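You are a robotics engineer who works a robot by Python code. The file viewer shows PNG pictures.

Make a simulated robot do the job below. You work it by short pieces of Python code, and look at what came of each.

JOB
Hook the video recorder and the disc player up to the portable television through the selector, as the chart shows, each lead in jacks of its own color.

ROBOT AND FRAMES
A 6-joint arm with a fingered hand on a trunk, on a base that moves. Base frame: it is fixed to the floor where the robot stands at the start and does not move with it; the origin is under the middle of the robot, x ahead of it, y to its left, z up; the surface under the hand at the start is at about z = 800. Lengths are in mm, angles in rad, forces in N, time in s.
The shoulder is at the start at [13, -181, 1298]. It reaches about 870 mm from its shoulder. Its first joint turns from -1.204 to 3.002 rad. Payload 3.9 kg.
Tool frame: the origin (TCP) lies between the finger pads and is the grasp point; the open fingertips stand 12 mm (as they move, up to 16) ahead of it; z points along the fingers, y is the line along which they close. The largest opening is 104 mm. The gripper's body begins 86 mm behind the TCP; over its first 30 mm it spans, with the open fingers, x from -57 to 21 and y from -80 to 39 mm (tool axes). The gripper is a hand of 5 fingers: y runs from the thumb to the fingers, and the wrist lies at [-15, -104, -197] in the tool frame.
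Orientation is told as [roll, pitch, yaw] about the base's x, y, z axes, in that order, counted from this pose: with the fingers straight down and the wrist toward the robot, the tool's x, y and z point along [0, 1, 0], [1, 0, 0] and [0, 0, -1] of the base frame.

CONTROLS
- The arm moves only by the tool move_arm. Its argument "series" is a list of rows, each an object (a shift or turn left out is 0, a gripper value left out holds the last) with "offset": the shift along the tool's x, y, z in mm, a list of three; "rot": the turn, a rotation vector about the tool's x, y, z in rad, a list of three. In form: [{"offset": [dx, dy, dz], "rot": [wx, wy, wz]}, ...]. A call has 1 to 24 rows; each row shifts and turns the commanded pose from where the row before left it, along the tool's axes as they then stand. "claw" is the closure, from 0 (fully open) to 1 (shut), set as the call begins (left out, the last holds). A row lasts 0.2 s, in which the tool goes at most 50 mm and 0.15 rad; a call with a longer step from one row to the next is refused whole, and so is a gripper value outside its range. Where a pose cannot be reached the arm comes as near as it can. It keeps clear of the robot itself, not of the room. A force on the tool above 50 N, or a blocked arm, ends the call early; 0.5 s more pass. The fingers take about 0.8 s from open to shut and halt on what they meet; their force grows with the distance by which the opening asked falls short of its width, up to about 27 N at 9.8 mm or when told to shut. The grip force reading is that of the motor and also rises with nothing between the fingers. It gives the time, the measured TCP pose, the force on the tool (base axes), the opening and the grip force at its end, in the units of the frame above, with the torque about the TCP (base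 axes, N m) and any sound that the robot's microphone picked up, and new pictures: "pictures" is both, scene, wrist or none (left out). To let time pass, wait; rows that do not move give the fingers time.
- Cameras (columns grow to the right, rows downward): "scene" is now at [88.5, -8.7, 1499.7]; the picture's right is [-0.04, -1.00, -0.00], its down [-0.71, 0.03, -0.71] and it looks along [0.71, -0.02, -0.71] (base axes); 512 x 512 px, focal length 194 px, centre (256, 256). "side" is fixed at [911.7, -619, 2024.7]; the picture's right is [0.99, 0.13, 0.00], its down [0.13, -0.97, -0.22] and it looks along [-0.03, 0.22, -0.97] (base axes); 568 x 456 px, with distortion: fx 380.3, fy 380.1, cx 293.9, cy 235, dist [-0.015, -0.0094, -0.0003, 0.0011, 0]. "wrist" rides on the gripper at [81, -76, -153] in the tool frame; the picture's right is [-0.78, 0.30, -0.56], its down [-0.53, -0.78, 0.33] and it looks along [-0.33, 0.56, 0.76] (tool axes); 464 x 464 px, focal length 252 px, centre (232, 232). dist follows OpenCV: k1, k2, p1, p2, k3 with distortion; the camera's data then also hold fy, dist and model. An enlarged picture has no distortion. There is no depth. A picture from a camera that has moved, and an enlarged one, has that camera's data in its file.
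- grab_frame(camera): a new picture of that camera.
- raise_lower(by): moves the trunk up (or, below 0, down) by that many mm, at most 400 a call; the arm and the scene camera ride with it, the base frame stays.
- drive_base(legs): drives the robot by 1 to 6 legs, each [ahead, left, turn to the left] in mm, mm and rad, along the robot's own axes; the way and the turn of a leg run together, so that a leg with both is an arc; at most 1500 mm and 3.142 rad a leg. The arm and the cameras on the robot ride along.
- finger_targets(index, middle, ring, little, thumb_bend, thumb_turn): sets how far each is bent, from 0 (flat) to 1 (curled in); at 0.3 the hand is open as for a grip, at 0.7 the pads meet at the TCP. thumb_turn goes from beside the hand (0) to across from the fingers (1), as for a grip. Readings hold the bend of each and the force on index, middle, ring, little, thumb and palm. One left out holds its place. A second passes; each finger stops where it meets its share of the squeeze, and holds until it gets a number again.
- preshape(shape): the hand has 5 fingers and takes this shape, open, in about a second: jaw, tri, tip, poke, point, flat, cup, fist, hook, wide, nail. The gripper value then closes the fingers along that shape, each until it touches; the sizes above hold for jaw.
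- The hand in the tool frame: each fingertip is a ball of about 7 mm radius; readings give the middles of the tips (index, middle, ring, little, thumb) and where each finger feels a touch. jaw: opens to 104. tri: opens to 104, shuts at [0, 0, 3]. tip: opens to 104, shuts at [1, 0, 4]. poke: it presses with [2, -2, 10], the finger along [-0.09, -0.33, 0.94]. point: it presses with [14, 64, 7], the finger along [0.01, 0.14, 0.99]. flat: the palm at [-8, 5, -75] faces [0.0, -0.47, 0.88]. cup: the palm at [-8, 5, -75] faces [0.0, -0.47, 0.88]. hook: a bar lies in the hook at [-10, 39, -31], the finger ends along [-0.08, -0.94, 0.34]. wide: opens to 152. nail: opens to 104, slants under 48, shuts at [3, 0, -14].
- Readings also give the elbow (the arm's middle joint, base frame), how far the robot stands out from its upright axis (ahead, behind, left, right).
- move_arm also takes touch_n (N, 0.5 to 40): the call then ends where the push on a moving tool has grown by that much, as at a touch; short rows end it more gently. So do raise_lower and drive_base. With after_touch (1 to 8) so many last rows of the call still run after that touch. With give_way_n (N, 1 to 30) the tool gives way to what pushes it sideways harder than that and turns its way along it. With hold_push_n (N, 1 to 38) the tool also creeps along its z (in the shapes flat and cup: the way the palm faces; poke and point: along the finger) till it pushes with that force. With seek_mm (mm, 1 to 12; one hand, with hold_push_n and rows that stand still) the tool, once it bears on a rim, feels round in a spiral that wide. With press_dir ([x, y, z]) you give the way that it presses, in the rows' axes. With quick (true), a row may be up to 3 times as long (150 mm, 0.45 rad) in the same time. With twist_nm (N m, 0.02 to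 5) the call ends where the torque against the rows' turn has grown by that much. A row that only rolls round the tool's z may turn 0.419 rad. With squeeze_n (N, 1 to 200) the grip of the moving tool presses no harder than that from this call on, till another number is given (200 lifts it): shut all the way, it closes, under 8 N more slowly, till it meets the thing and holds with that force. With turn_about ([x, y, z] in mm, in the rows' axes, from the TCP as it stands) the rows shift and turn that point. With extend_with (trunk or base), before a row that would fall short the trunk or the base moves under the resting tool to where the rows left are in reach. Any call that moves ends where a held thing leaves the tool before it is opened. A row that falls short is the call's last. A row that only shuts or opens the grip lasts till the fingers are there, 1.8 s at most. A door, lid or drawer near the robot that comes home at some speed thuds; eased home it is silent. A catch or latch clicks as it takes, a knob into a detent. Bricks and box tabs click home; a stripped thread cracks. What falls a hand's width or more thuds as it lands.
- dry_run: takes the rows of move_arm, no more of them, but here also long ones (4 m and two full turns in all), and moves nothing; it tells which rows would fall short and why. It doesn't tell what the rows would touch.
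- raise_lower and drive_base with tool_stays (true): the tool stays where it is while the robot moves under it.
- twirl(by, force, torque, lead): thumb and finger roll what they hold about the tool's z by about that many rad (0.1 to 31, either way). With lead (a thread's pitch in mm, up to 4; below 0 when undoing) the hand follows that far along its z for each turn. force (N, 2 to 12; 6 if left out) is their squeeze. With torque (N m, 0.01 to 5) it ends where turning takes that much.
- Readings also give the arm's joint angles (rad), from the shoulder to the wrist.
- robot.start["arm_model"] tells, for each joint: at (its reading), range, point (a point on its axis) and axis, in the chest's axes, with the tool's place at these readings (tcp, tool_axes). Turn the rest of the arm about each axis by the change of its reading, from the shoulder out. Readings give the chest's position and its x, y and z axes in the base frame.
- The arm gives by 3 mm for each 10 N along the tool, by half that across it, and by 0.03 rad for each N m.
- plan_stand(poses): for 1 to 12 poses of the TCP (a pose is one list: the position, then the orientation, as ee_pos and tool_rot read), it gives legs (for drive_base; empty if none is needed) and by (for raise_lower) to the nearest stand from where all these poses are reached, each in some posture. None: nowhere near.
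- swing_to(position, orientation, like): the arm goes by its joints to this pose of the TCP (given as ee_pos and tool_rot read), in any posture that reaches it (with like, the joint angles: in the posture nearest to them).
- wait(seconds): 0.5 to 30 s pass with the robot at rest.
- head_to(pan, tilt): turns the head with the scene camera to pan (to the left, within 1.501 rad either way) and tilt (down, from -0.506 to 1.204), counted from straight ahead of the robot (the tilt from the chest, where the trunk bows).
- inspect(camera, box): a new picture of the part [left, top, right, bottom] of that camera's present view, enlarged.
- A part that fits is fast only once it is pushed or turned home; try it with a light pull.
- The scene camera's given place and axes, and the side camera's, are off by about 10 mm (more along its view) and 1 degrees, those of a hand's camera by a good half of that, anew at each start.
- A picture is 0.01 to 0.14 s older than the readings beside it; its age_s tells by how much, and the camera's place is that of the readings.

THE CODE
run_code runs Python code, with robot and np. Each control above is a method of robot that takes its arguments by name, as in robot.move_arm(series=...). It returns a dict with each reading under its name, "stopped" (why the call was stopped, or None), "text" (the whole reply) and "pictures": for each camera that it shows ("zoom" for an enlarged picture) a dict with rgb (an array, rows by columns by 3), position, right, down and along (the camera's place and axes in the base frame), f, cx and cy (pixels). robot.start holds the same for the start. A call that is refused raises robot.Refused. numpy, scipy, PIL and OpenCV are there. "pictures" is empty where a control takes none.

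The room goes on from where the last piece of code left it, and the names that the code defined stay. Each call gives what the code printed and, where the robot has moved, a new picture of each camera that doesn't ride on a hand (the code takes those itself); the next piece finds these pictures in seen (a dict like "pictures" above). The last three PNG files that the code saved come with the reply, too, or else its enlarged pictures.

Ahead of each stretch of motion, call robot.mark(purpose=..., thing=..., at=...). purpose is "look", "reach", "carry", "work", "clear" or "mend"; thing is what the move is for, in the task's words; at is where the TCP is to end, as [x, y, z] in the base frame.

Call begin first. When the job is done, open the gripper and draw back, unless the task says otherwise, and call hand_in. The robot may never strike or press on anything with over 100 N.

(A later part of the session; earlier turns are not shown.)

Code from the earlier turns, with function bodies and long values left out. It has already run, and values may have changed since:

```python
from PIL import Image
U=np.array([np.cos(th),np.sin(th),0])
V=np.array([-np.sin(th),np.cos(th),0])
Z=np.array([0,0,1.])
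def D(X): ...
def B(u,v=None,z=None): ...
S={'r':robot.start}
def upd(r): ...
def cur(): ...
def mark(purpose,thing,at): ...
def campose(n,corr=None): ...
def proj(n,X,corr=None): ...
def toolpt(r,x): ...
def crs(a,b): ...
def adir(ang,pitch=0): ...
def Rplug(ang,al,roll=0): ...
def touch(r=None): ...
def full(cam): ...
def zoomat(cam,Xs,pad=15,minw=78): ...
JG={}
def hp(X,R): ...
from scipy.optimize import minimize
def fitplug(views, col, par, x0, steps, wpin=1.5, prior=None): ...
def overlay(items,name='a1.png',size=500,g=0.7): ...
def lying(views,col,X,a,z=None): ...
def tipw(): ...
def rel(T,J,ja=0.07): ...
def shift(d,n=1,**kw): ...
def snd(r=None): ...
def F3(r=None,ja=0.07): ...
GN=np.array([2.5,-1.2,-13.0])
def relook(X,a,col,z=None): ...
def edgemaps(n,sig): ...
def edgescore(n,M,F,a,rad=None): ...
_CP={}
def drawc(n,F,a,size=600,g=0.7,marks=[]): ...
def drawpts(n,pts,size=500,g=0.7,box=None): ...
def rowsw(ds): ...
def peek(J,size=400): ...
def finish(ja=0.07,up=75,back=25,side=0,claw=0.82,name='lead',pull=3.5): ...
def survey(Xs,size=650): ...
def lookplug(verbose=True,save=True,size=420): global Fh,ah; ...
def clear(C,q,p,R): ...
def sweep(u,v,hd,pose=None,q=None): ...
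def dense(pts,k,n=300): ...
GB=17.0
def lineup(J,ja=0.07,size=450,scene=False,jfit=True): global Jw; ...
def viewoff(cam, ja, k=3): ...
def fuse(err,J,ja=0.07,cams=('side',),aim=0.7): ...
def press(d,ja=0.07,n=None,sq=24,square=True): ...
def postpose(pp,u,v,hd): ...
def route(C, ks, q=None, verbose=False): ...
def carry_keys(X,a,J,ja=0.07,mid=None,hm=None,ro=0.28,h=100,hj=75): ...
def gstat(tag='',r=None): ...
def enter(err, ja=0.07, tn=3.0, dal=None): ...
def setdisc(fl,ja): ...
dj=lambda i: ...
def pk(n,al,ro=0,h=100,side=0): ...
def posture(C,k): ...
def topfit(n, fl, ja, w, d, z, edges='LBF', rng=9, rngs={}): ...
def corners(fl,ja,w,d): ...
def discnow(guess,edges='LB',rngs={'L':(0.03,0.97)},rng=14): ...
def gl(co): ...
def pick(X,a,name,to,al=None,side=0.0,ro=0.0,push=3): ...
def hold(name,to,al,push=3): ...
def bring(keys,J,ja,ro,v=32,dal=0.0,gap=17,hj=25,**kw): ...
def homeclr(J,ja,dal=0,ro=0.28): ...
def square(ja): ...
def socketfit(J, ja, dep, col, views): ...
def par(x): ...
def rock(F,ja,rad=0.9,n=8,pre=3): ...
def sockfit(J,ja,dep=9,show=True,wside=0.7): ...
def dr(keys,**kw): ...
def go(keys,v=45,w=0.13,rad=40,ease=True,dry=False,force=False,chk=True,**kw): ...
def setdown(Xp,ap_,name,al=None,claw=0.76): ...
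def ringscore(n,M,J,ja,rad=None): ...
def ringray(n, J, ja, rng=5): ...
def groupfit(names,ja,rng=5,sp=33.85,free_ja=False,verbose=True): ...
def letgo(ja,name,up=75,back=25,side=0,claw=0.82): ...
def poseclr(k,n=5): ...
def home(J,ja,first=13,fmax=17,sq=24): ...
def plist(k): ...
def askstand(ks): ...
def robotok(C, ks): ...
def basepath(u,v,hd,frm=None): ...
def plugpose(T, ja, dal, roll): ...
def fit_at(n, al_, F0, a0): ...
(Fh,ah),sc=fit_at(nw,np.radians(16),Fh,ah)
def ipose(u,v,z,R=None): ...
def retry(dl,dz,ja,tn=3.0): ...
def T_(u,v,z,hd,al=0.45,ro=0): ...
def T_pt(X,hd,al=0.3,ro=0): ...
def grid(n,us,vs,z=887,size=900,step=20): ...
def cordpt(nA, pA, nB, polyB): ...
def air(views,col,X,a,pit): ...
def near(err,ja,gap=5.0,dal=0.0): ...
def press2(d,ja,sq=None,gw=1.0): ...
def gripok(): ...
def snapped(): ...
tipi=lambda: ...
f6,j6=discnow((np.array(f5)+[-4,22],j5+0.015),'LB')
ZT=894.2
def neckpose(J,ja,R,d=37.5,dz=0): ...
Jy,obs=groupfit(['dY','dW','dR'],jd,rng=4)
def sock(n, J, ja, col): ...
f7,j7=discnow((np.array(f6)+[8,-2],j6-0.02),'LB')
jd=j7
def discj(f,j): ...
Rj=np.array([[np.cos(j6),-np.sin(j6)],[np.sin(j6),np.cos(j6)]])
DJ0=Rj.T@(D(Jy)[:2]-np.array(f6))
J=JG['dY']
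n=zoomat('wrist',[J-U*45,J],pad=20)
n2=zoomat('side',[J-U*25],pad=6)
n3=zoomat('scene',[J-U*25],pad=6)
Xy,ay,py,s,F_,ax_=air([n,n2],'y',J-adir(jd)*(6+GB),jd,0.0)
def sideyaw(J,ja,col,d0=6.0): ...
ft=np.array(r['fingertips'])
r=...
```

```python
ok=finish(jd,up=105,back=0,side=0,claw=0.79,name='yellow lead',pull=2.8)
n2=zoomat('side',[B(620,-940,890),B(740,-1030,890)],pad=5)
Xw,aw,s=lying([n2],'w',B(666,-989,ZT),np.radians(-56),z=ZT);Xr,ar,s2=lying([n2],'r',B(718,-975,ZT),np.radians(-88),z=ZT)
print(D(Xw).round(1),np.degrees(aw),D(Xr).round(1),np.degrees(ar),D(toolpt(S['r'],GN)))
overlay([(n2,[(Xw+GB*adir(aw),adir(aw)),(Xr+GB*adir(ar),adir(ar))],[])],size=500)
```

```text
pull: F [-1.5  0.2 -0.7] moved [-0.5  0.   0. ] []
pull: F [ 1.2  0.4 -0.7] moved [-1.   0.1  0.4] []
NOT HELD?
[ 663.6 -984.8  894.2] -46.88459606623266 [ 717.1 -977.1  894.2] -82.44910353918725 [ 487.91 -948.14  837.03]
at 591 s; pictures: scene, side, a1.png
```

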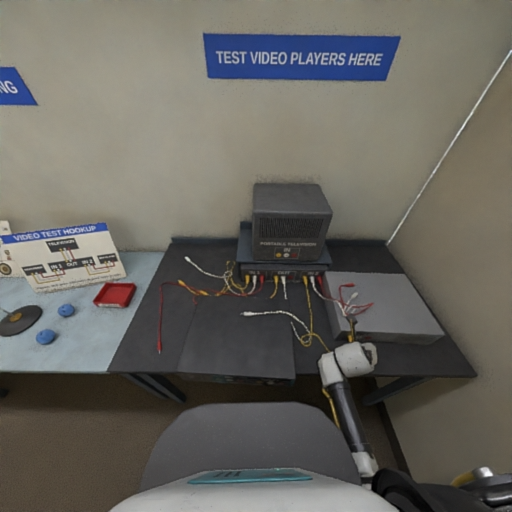

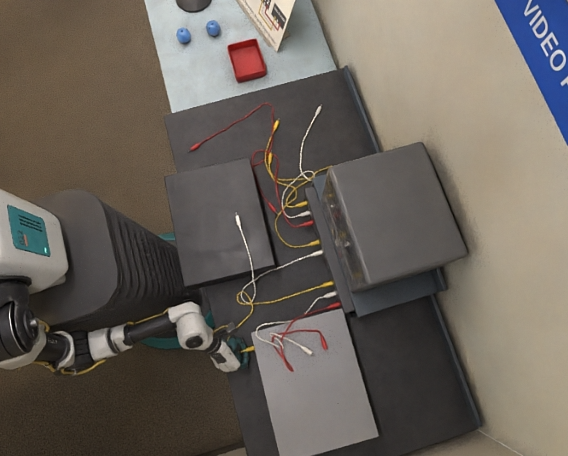

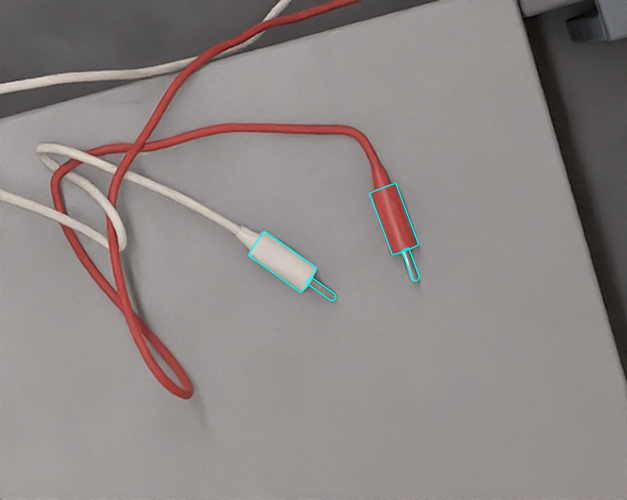

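```python
r=shift(-adir(jd)*1.5,1);print(F3(ja=jd),snd())
n=zoomat('wrist',[J-adir(jd)*45,J],pad=20);a1_=drawpts(n,[],420)
if F3(ja=jd)[0]>1.8:
    mark('clear','yellow lead',cur()[0]+Z*100)
    r=upd(robot.move_arm(series=rowsw([adir(jd)*1.2,0*Z,0*Z]),claw=0.79));print(r['finger_gap'],r['force'])
    p,R=cur();via=[(p+Z*30-U*6,R),(p+Z*95-U*3,R),T_(580,-975,985,-20,0.42)]
    ks=via+[hp(Xw+Z*70,Rplug(aw,0.42)),hp(Xw+Z*38,Rplug(aw,0.42))]
    o=go(ks+[hp(Xw,Rplug(aw,0.42))],dry=True)
Image.fromarray(a1_).save('a1.png')
```

```text
[ 1.6 -0.6  0.1] []
at 592 s; pictures: scene, side, a1.png
```

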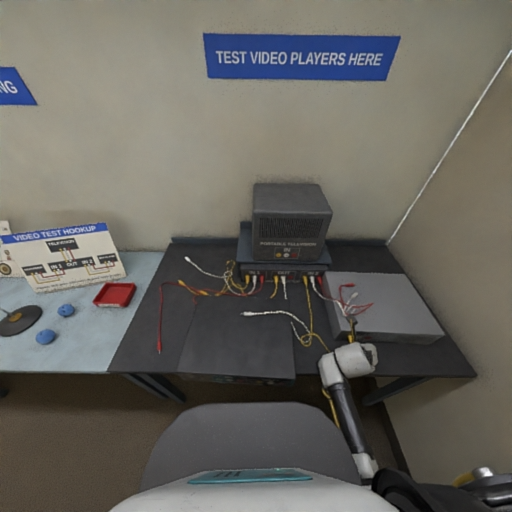

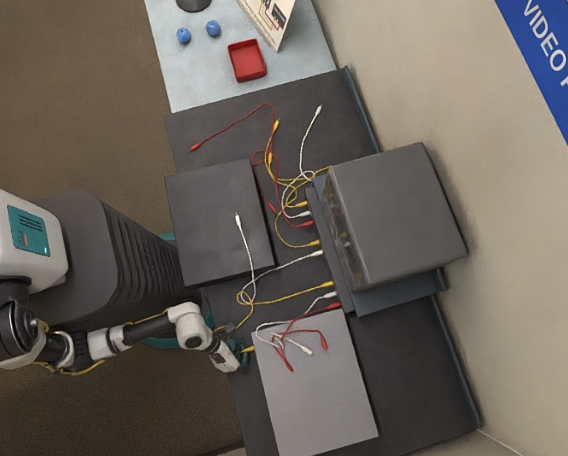

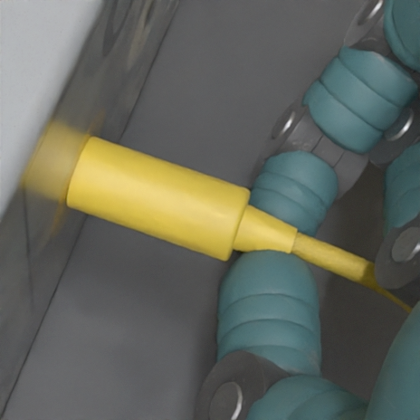

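```python
mark('clear','yellow lead',cur()[0]+Z*100)
r=upd(robot.move_arm(series=[{}]*2,claw=0.79));print(r['finger_gap'],r['force'])
ALW=0.45
p,R=cur();via=[(p+Z*30-U*6,R),(p+Z*100-U*3,R),T_(580,-975,985,-20,ALW)]
ks=via+[hp(Xw+Z*70,Rplug(aw,ALW)),hp(Xw+Z*38,Rplug(aw,ALW))]
o=go(ks+[hp(Xw,Rplug(aw,ALW))],dry=True)
```

```text
22.3 [0.0, -0.1, 0.4]
  robot: ok
n 12 err 0 margin 0.2 maxdq 0.27 end [ 0.73  0.08  0.    0.57 -0.66 -1.59  2.66] | clear [('curl-disc', 4, 11), ('thumb-disc', 7, 11), ('index-disc', 7, 11), ('palm-disc', 25, 11)]
  min cone 0.25
at 594 s; pictures: scene, side
```

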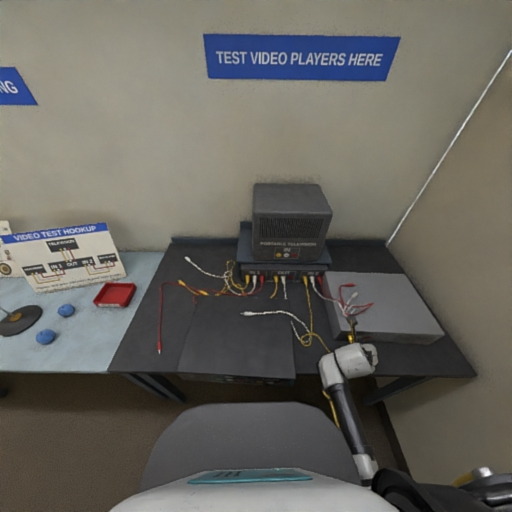

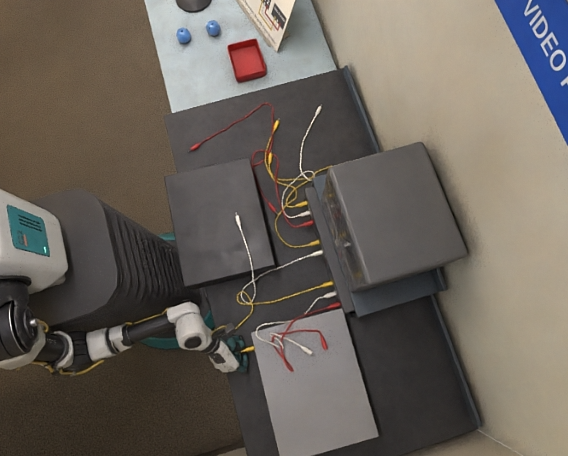

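```python
ALW=0.42
ks=via+[hp(Xw+Z*70,Rplug(aw,ALW)),hp(Xw+Z*38,Rplug(aw,ALW))]
mark('reach','white lead',hp(Xw,Rplug(aw,ALW))[0])
r=go(ks,v=42,rad=25);print(r['force'],snd())
Xw,aw=relook(Xw,aw,'w')
```

```text
[-1.2, 0.0, 0.8] []
plug [ 664.9 -983.9  894.2] -40.6 shift [0.2 1.6 0. ] score 118
at 598 s; pictures: scene, side, a1.png
```

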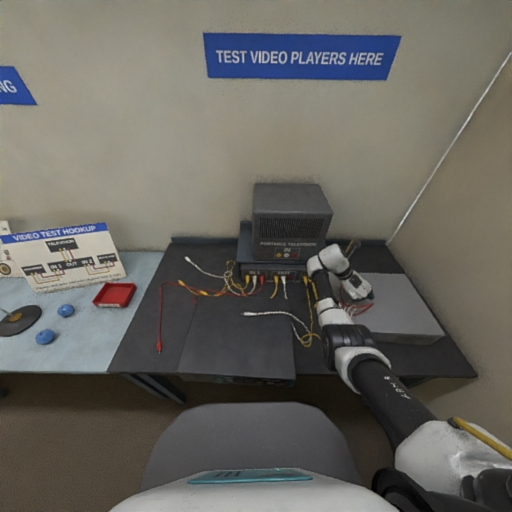

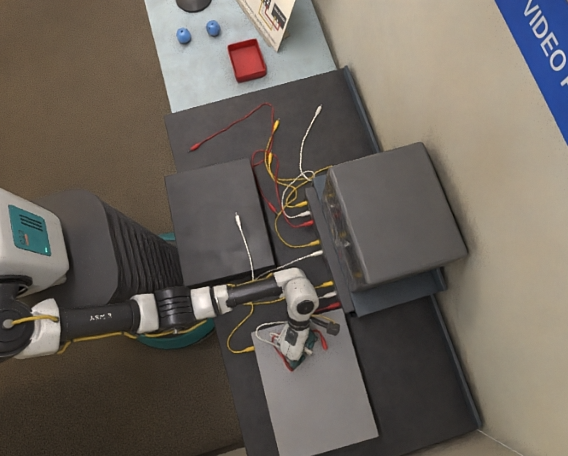

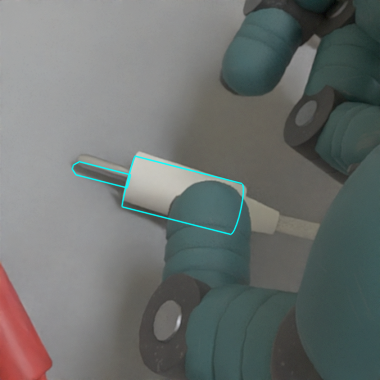

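```python
Xw=B(664.2,-984.5,ZT+0.5);aw=np.radians(-45.5)
J=JG['dW'];ok=pick(Xw,aw,'white lead',plugpose(J,jd,0,0.2)[0],al=ALW);print(ok)
```

```text
down G [ 663.4 -984.1  896.5] [-0.8 -0.3  1.8] [-0.5, 0.5, 2.3] ['touch: [-, -, -, -, [-2.3, -21.6, -8.1]]']
shut G [ 663.8 -983.6  896.1] gap 7.8 [5.9, 0.0, 0.0, 0.0, 7.6, 0.0] ['touch: [[3.2, 5.1, -13.1], -, -, -, [2.0, -9.0, -13.4]]'] [0.6, 0.9, 2.9]
lifted [10.5, 0.0, 0.1, 0.1, 10.4, 0.0] ['touch: [[4.9, 3.6, -12.4], -, -, -, [2.4, -7.9, -12.2]]']
held [17.5]: ahead 16.8 off [-1.5 -2.   2.9] al 23.5 yaw -5.2
True
at 602 s; pictures: scene, side, a1.png
```

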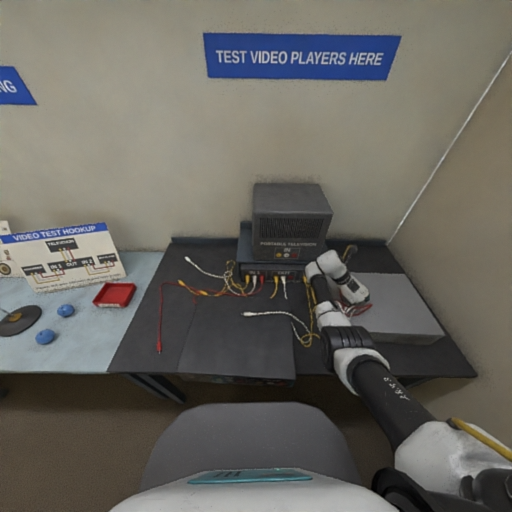

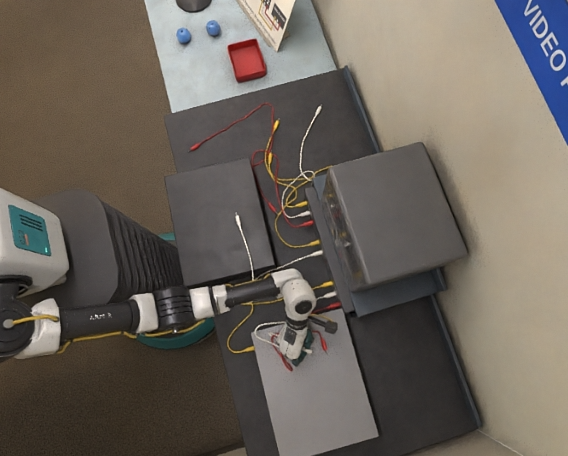

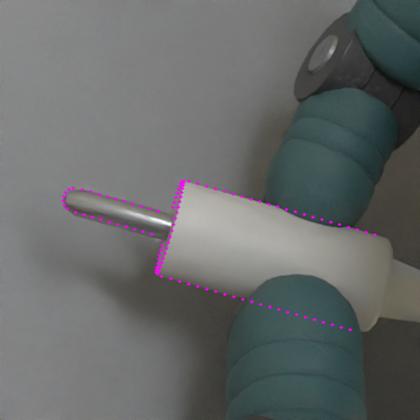

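```python
RO=0.25
kA=plugpose(B(675,-1020,950),np.radians(-35),0,0.05);kB=plugpose(B(590,-1030,965),np.radians(-15),0,0.12);kC=plugpose(J-adir(jd)*28+Z*105,jd,0,RO);kD=plugpose(J-adir(jd)*24+Z*50,jd,0,RO)
keys=[kA,kB,kC,kD]
o=go(keys+[plugpose(J-adir(jd)*17,jd,0,RO)],dry=True);print(homeclr(J,jd,0,RO))
if dr(keys)=='ok':
    r=go(keys[:3],v=28,w=0.11,rad=30);print(r['force'],r['finger forces'],snd())
    lookplug(save=False)
    n2=zoomat('side',[B(400,-900,890),B(760,-1050,890)],pad=5);n3=zoomat('scene',[B(400,-900,890),B(760,-1050,890)],pad=5)
    Image.fromarray(np.hstack([drawpts(n2,[],600),drawpts(n3,[],600)])).save('a1.png')
```

```text
robot: ok
n 10 err 0 margin 0.21 maxdq 0.32 end [-0.32  0.34  0.    1.84 -0.18 -1.3   2.08] | clear [('plug-disc', 16, 9)]
  min cone 0.33
(np.float64(0.69), [('thumb-disc', 4), ('index-disc', 10), ('palm-disc', 23)])
[0.1, -0.8, -0.3] [10.1, 0.1, 0.0, 0.0, 10.0, 0.0] []
held [22.3]: ahead 16.5 off [-0.5 -2.3  3.8] al 9.6 yaw 4.1
at 606 s; pictures: scene, side, a1.png
```

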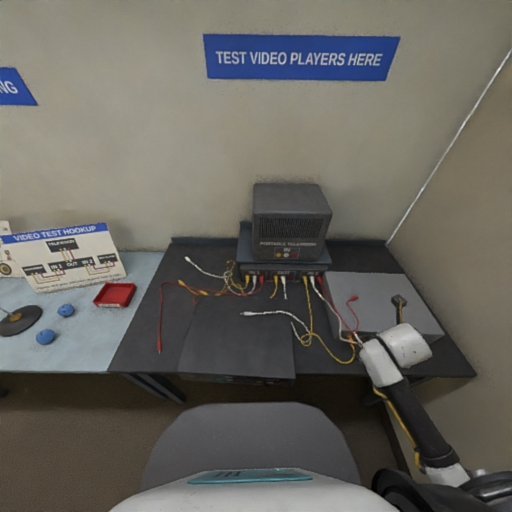

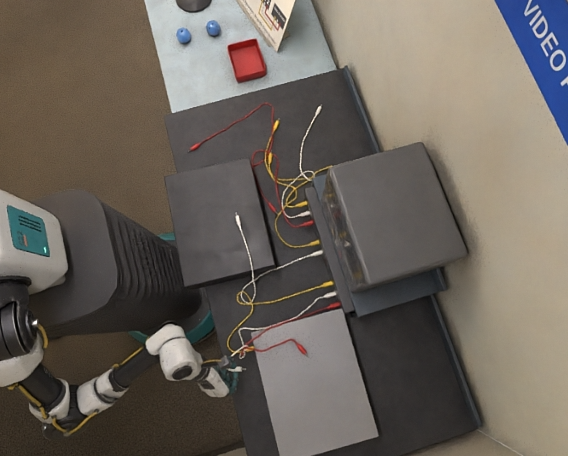

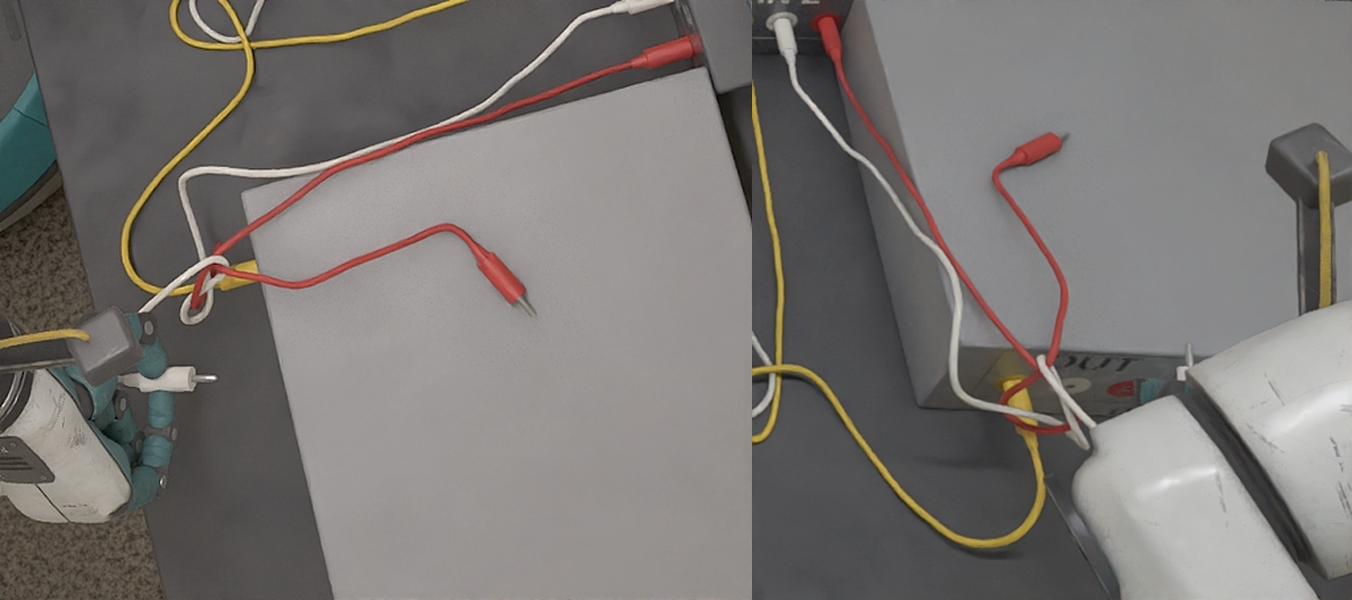

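```python
kD=plugpose(J-adir(jd)*28+Z*45-V*6,jd,0,RO);kE=plugpose(J-adir(jd)*22,jd,0,RO)
o=go([kD,kE],dry=True);print(homeclr(J,jd,0,RO))
if dr([kD,kE])=='ok':
    r=go([kD,kE],v=20,w=0.09,rad=15);print(r['force'],r['finger forces'],snd(),touch())
    err=lineup(J,jd,size=400);a1_=np.asarray(Image.open('a1.png'))
    n2=zoomat('side',[B(420,-900,850),B(560,-1030,850)],pad=3);n3=zoomat('scene',[B(420,-900,850),B(560,-1030,850)],pad=3);nw=full('wrist')
    Image.fromarray(np.hstack([drawpts(n2,[],500),drawpts(n3,[],500),drawpts(nw,[],500)])).save('a2.png')
```

```text
robot: ok
n 5 err 0 margin 0.34 maxdq 0.13 end [-0.24  0.39  0.    1.84 -0.03 -1.49  1.75] | clear [('plug-disc', 21, 4)]
  min cone 0.3
(np.float64(0.51), [('index-disc', 1), ('palm-disc', 3), ('thumb-disc', 5)])
[1.0, 0.5, 0.8] [9.9, 0.0, 0.0, 0.0, 10.0, 0.1] [] ['touch: [[3.2, 2.8, -10.7], -, -, -, [1.6, -8.1, -11.8]]']
held [23.8]: ahead 17.5 off [-0.6 -1.6  3.6] al 11.7 yaw 4.0
jack by wrist [-0.4 -7.6  0. ] tip rel [-25.1   7.8  -4.8] axis [ 1.    0.01 -0.05] [9.9, 0.0, 0.0, 0.0, 10.0, 0.1] ['touch: [[3.2, 2.8, -10.7], -, -, -, [1.6, -8.1, -11.8]]']
at 608 s; pictures: scene, side, a1.png, a2.png
```

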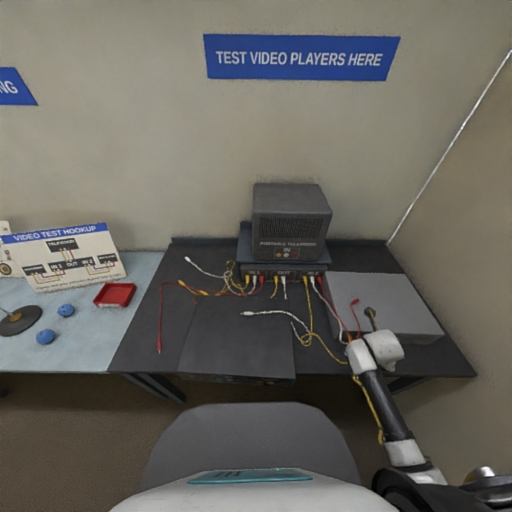

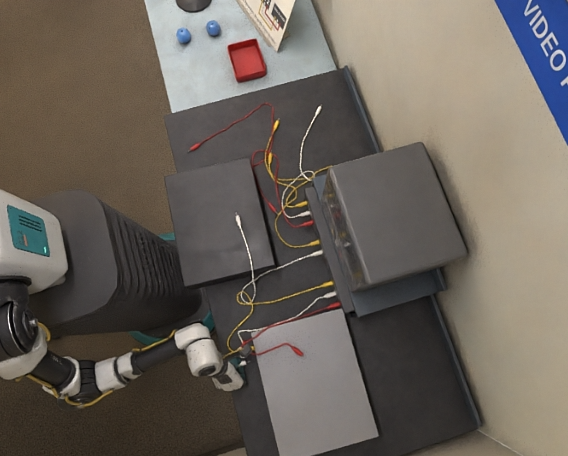

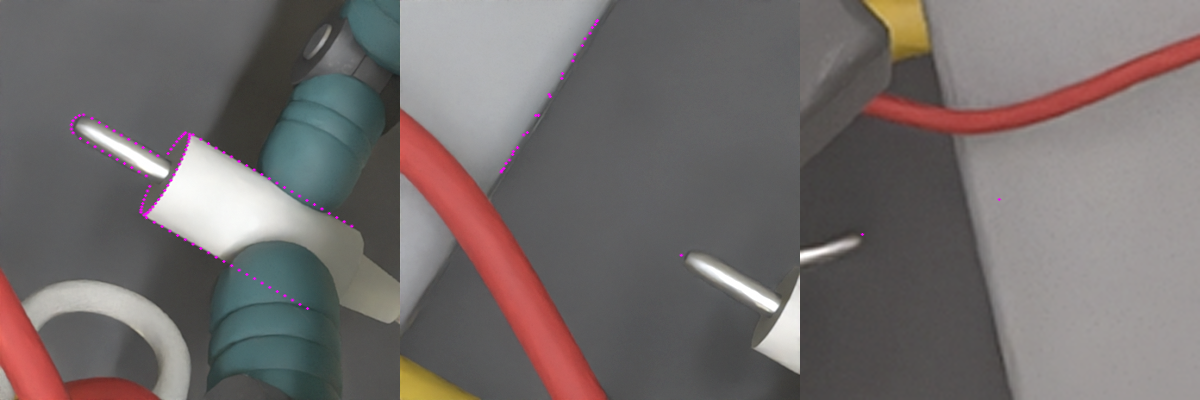

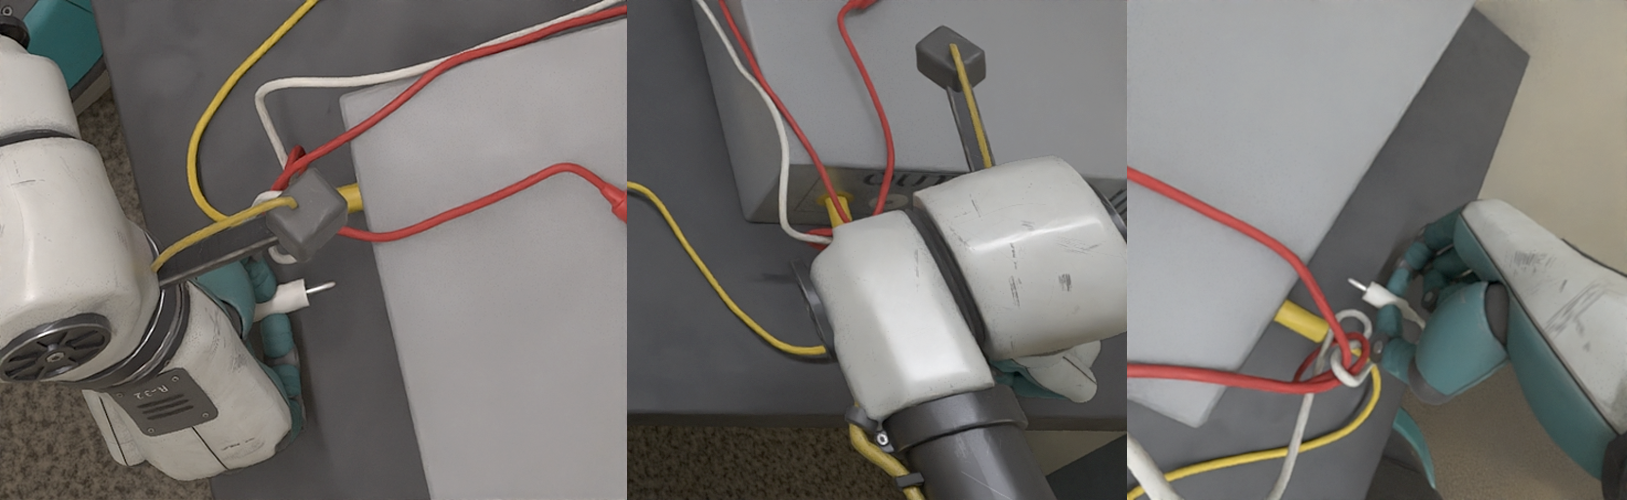

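```python
def refplug(cam,Jref,ja,k=2):
    # lateral shift (across the view) of a seated plug against my model
    a=adir(ja);F=Jref-a*0.3;n=zoomat(cam,[F-a*14],pad=22 if cam=='wrist' else 5);_CP[n]=campose(n);o=_CP[n][0];vd=(F-o)/np.linalg.norm(F-o);e=crs(vd,a);e/=np.linalg.norm(e);f=crs(e,vd)
    M=edgemaps(n,1.0);g=np.arange(-3,3.1,0.5);x=max((np.array([i_,j]) for i_ in g for j in g),key=lambda x:edgescore(n,M,F+e*x[0]+f*x[1],a))
    s=minimize(lambda x:-edgescore(n,M,F+e*x[0]+f*x[1],a),x,method='Nelder-Mead',options=dict(initial_simplex=np.vstack([x,x+0.3*np.eye(2)]),xatol=0.02,fatol=0.002))
    print(cam,'ref: normal',rel(e,0,ja).round(2),'shift',s.x.round(1),'score',round(-s.fun,1));return rel(e,0,ja),s.x,drawc(n,F+e*s.x[0]+f*s.x[1],a,420)
e0=rel(tipw(),J,jd);print(e0)
mark('work','white lead, disc player OUT',plugpose(J+adir(jd)*14,jd,0,RO)[0])
r=near(e0-[0,0,0.5],jd,7.0);print(r['force'],touch())
nw=lookplug(save=False);p,R=cur();im0=drawc(nw,p+R@Fh,R@ah,420);print(rel(tipw(),J,jd).round(1),rel(R@ah,0,jd).round(2))
_,_,im1=refplug('wrist',JG['dY'],jd)
n_,m,vals,(n,Fs,a_)=viewoff('side',jd);print(n_.round(2),vals.round(1))
nw=zoomat('wrist',[J,JG['dY']-adir(jd)*40,J-adir(jd)*45],pad=25)
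Image.fromarray(np.hstack([im0,im1,drawc(n,Fs,a_,420)[:420,:525],drawpts(nw,proj(nw,[J,JG['dY']]),420)])).save('a1.png')
```

```text
[-25.5    0.11  -4.81]
[0.0, -1.2, 1.3] ['touch: [[2.7, 4.9, -11.1], -, -, -, [2.8, -8.5, -10.8]]']
held [23.1]: ahead 17.2 off [-0.7 -1.3  3.8] al 12.1 yaw 2.6
[-6.5  1.2  0.9] [ 1.    0.02 -0.01]
wrist ref: normal [-0.   -1.    0.02] shift [-1.5 -2.7] score 11.2
[ 0.02 -1.    0.06] [[ 0.9 -0.9 30.5]
 [ 1.  -0.9 30.5]
 [ 0.9 -0.8 31.1]]
at 609 s; pictures: scene, side, a1.png
```

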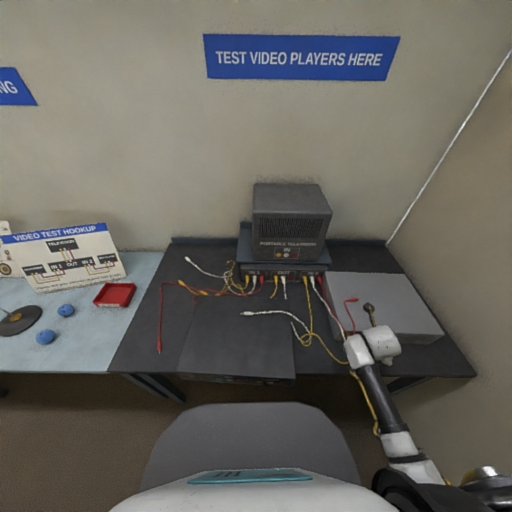

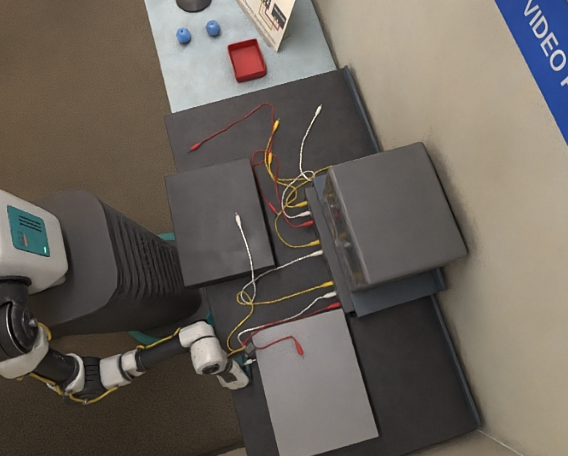

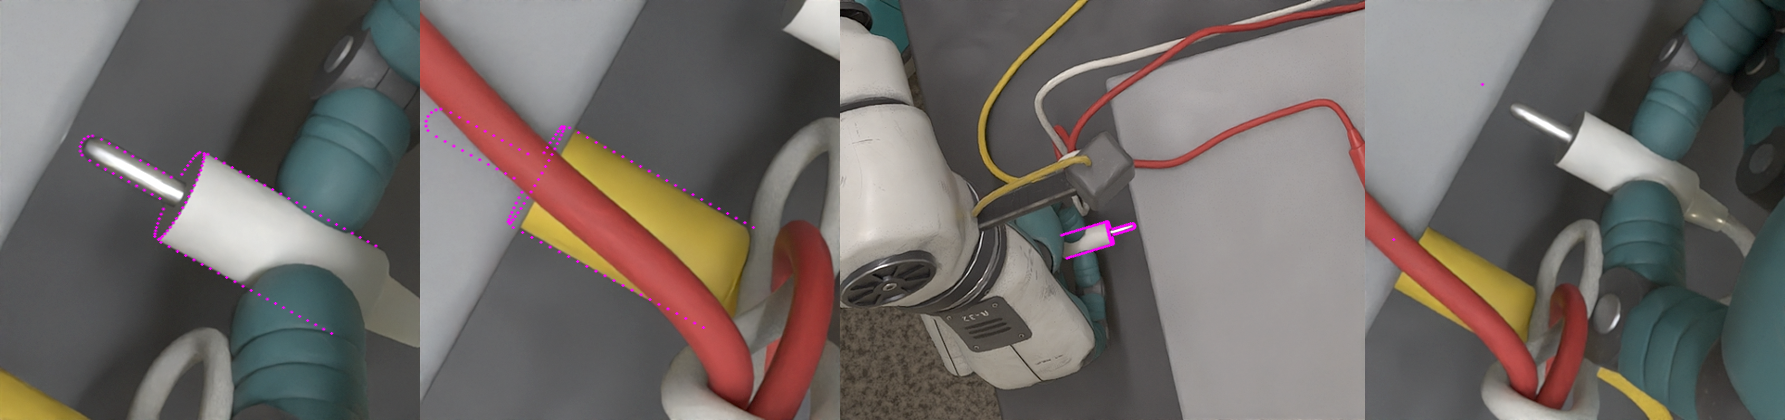

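```python
dep=enter(np.array([-6.8,0.0,0.2]),jd,tn=3.0)
nw=lookplug(save=False);print(rel(tipw(),J,jd).round(1),rel(cur()[1]@ah,0,jd).round(2));peek(J,500)
```

```text
enter: stopped True moved [ 9.9 -1.9 -1.1] depth 3.1 F [-1.9 -0.6  1.3] [21.2, 0.0, 0.0, 0.1, 19.6, 0.1] []
held [21.3]: ahead 17.5 off [-0.8 -2.2  3.6] al 13.3 yaw 1.5
[ 3.4  0.8 -0.2] [ 1.    0.05 -0.02]
at 611 s; pictures: scene, side, a1.png
```

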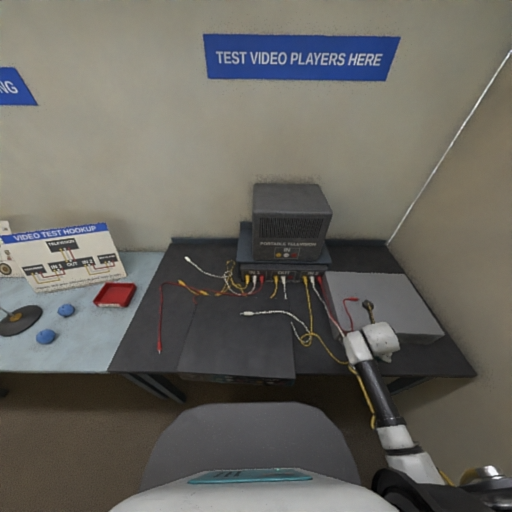

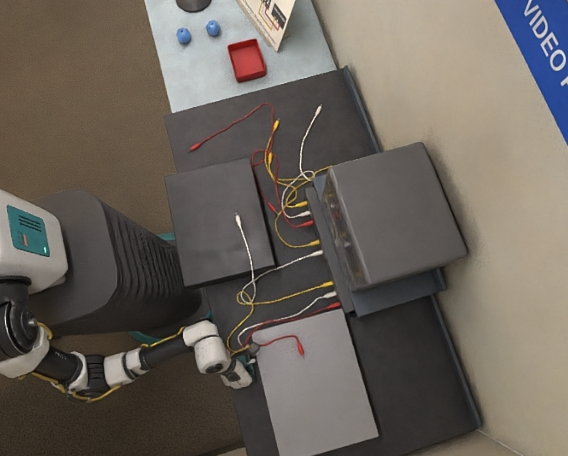

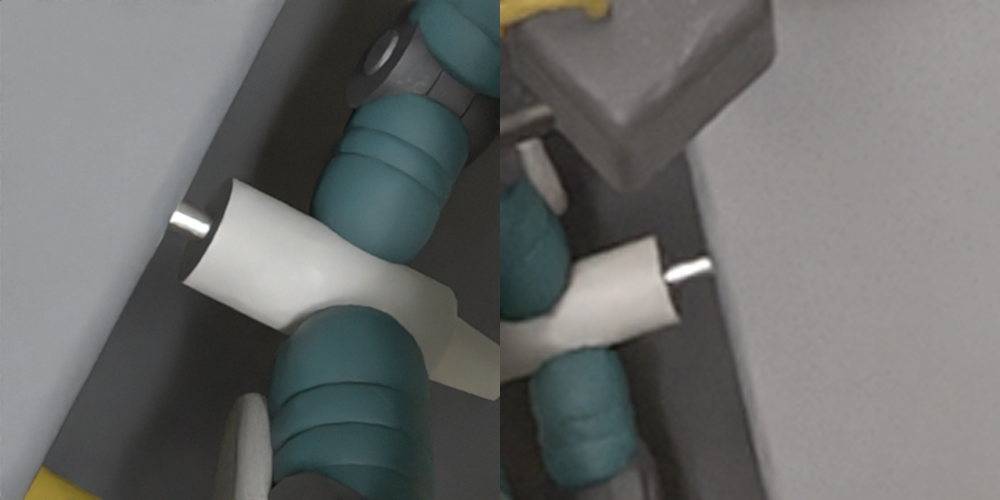

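```python
r=upd(robot.move_arm(series=rowsw([adir(jd+np.pi/2)*1.3+adir(jd)*0.8,adir(jd)*1.6,adir(jd)*1.6])));print(F3(ja=jd),r['finger forces'])
nw=lookplug(save=False);print(rel(tipw(),J,jd).round(1),rel(cur()[1]@ah,0,jd).round(2));peek(J,500)
```

```text
[-2.7 -2.4 -0.1] [25.3, 0.0, 0.1, 0.1, 22.8, 0.0]
held [22.4]: ahead 15.4 off [-0.5 -2.4  3.2] al 10.2 yaw 1.5
[4.  2.4 2. ] [1.   0.03 0.03]
at 612 s; pictures: scene, side, a1.png
```

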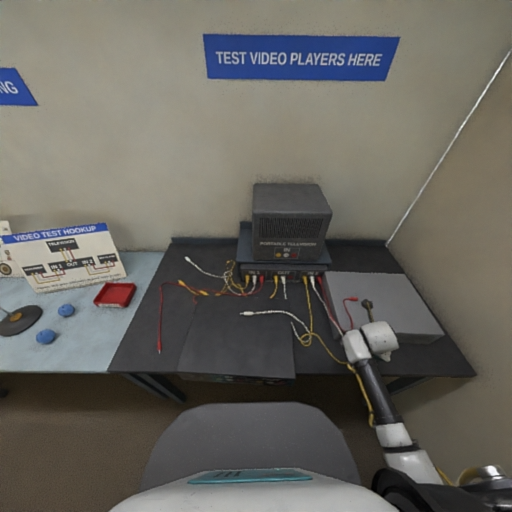

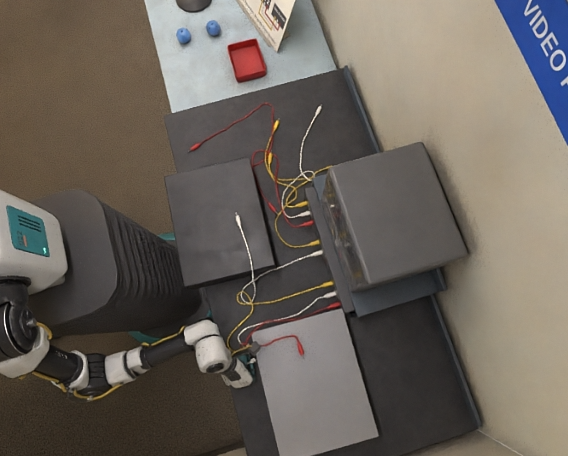

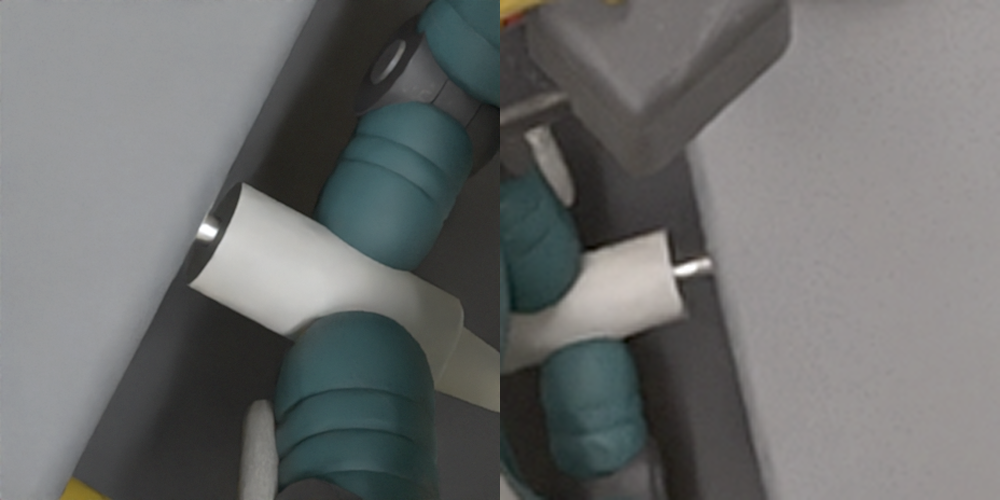

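```python
r=press2(7,jd)
nw=lookplug(save=False);print(rel(tipw(),J,jd).round(1),rel(cur()[1]@ah,0,jd).round(2),'G',rel(toolpt(S['r'],GN),J,jd).round(1));peek(J,500)
```

```text
press: moved [ 3.9 -1.   0.4] F [-9.  -3.1  1.3] [26.2, 0.0, 0.0, 0.1, 23.0, 0.1] [] None
held [13.9]: ahead 12.4 off [-0.5 -7.3  2.7] al 21.3 yaw 4.5
[ 4.1  5.8 -1.3] [ 0.98  0.03 -0.17] G [-21.4  -2.8   4.1]
at 613 s; pictures: scene, side, a1.png
```

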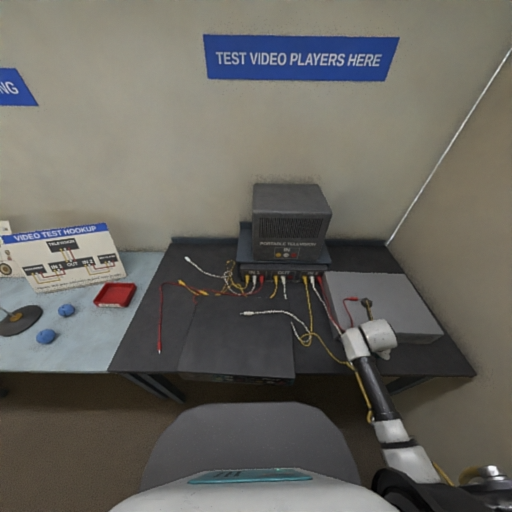

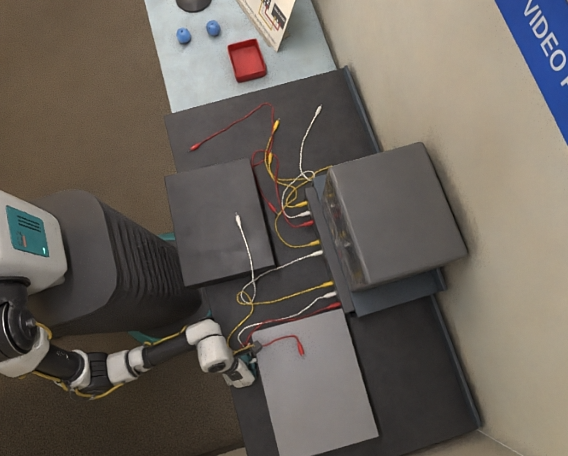

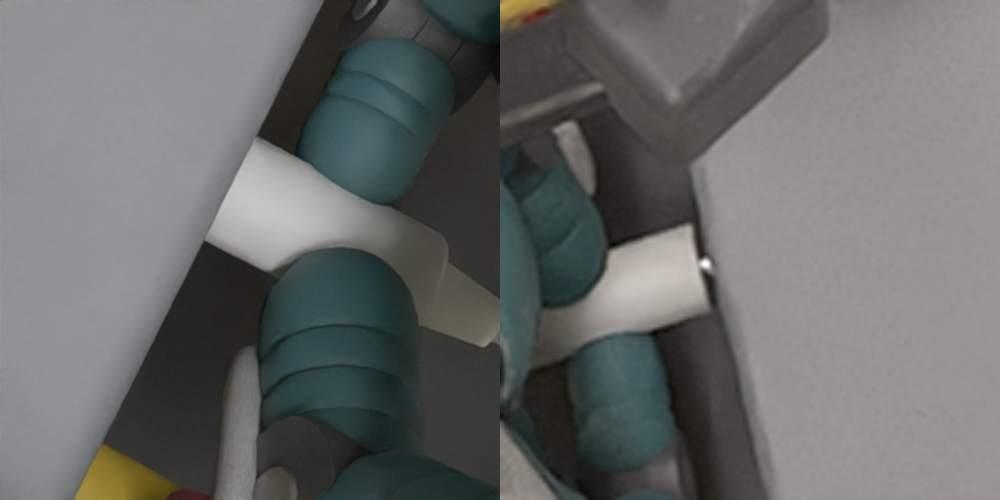

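```python
r=press2(6,jd,gw=0,sq=27)
if gripok() and not snapped() and -F3(ja=jd)[0]<14: r=press2(4,jd,gw=0)
print('G',rel(toolpt(S['r'],GN),J,jd).round(1),touch());peek(J,500)
```

```text
press: moved [ 0.9  0.7 -0.4] F [-17.8  -4.    1.3] [29.0, 0.0, 0.0, 0.0, 28.1, 0.0] [] None
G [-20.4  -2.1   3.7] ['touch: [[2.9, 4.2, -9.5], -, -, -, [-0.5, -6.0, -12.6]]']
at 614 s; pictures: scene, side, a1.png
```

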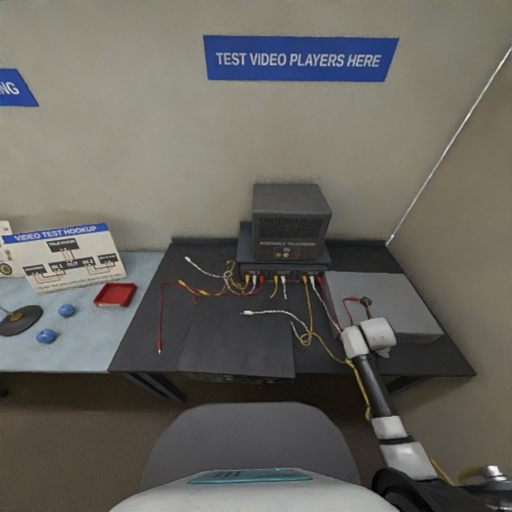

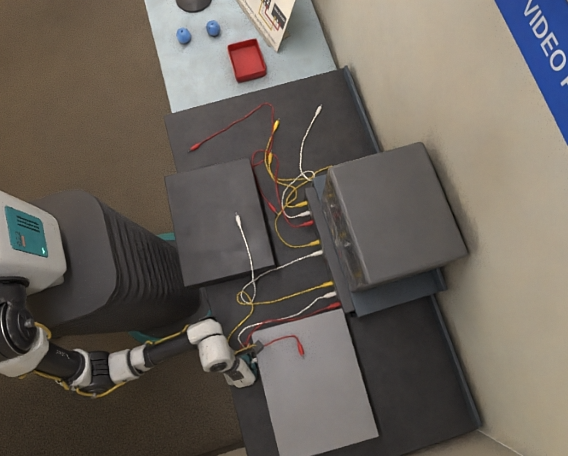

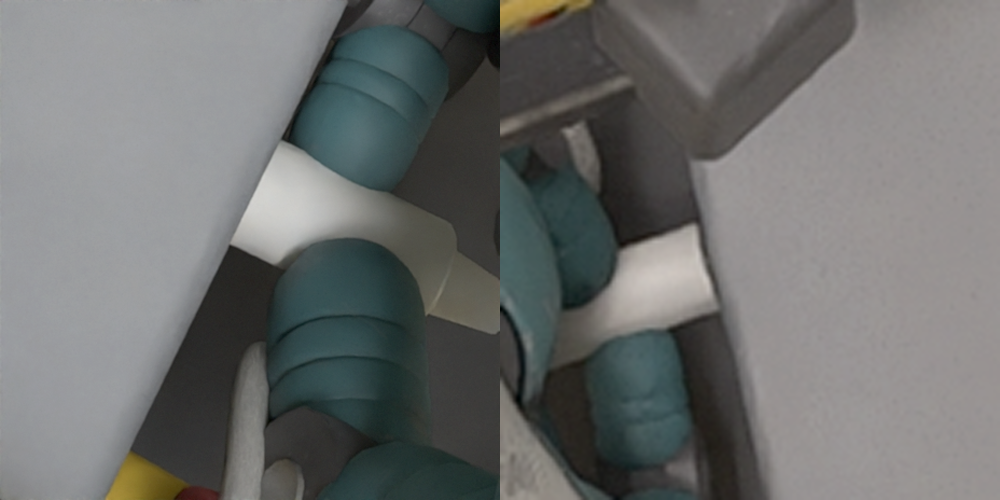

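```python
def wig(dl,dz,da,ja):
    p0=cur()[0];r=upd(robot.move_arm(series=rowsw([adir(ja+np.pi/2)*dl+Z*dz+adir(ja)*da,0*Z])))
    print('wig moved',rel(cur()[0],p0,ja).round(1),'F',F3(ja=ja),r['finger forces'],r['moment'],snd());return r
wig(1.0,1.6,0,jd)
print('G',rel(toolpt(S['r'],GN),J,jd).round(1),touch());peek(J,500)
```

```text
wig moved [ 2.8 -0.4 -0.7] F [-17.4  -4.1   0.1] [29.0, 0.0, 0.0, 0.0, 27.9, 0.1] [0.16, -0.16, -0.09] []
G [-17.7  -2.4   3. ] ['touch: [[3.1, 4.1, -10.0], -, -, -, [-1.9, -5.7, -10.6]]']
at 615 s; pictures: scene, side, a1.png
```

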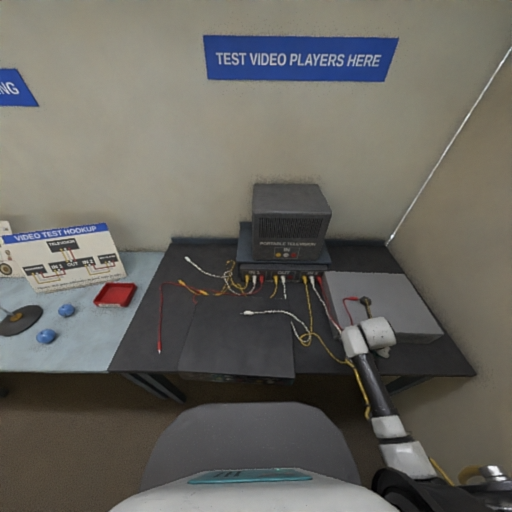

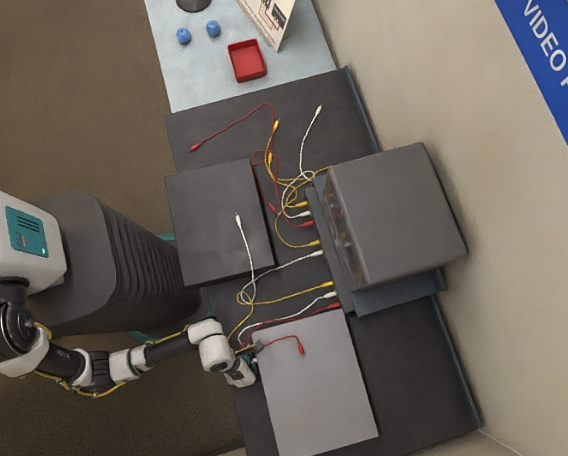

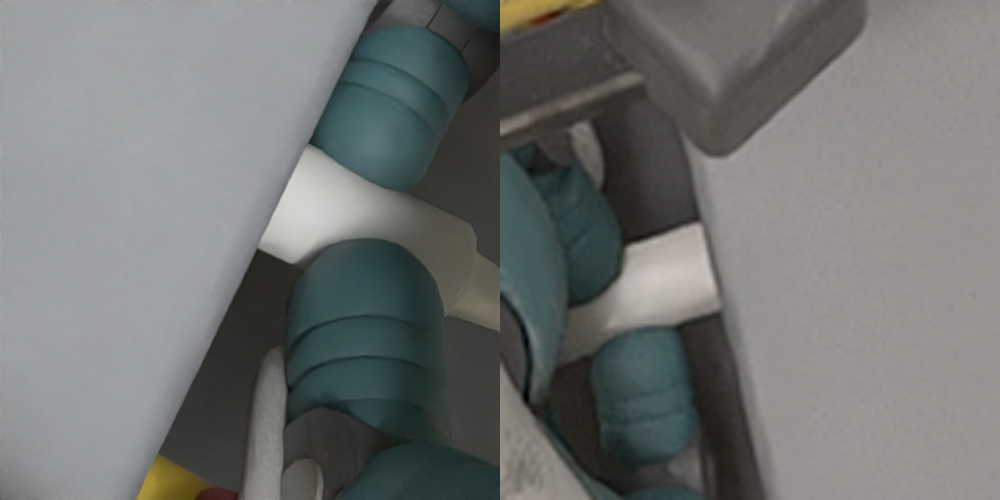

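```python
wig(-2.2,0,0,jd)
print('G',rel(toolpt(S['r'],GN),J,jd).round(1),touch());peek(J,500)
```

```text
wig moved [ 0.3 -0.2  0.2] F [-16.3  -2.1  -1.5] [27.9, 0.0, 0.0, 0.1, 28.4, 0.0] [0.11, -0.11, -0.11] []
G [-17.3  -2.7   3.2] ['touch: [[2.4, 3.9, -10.4], -, -, -, [-2.2, -6.4, -10.8]]']
at 616 s; pictures: scene, side, a1.png
```

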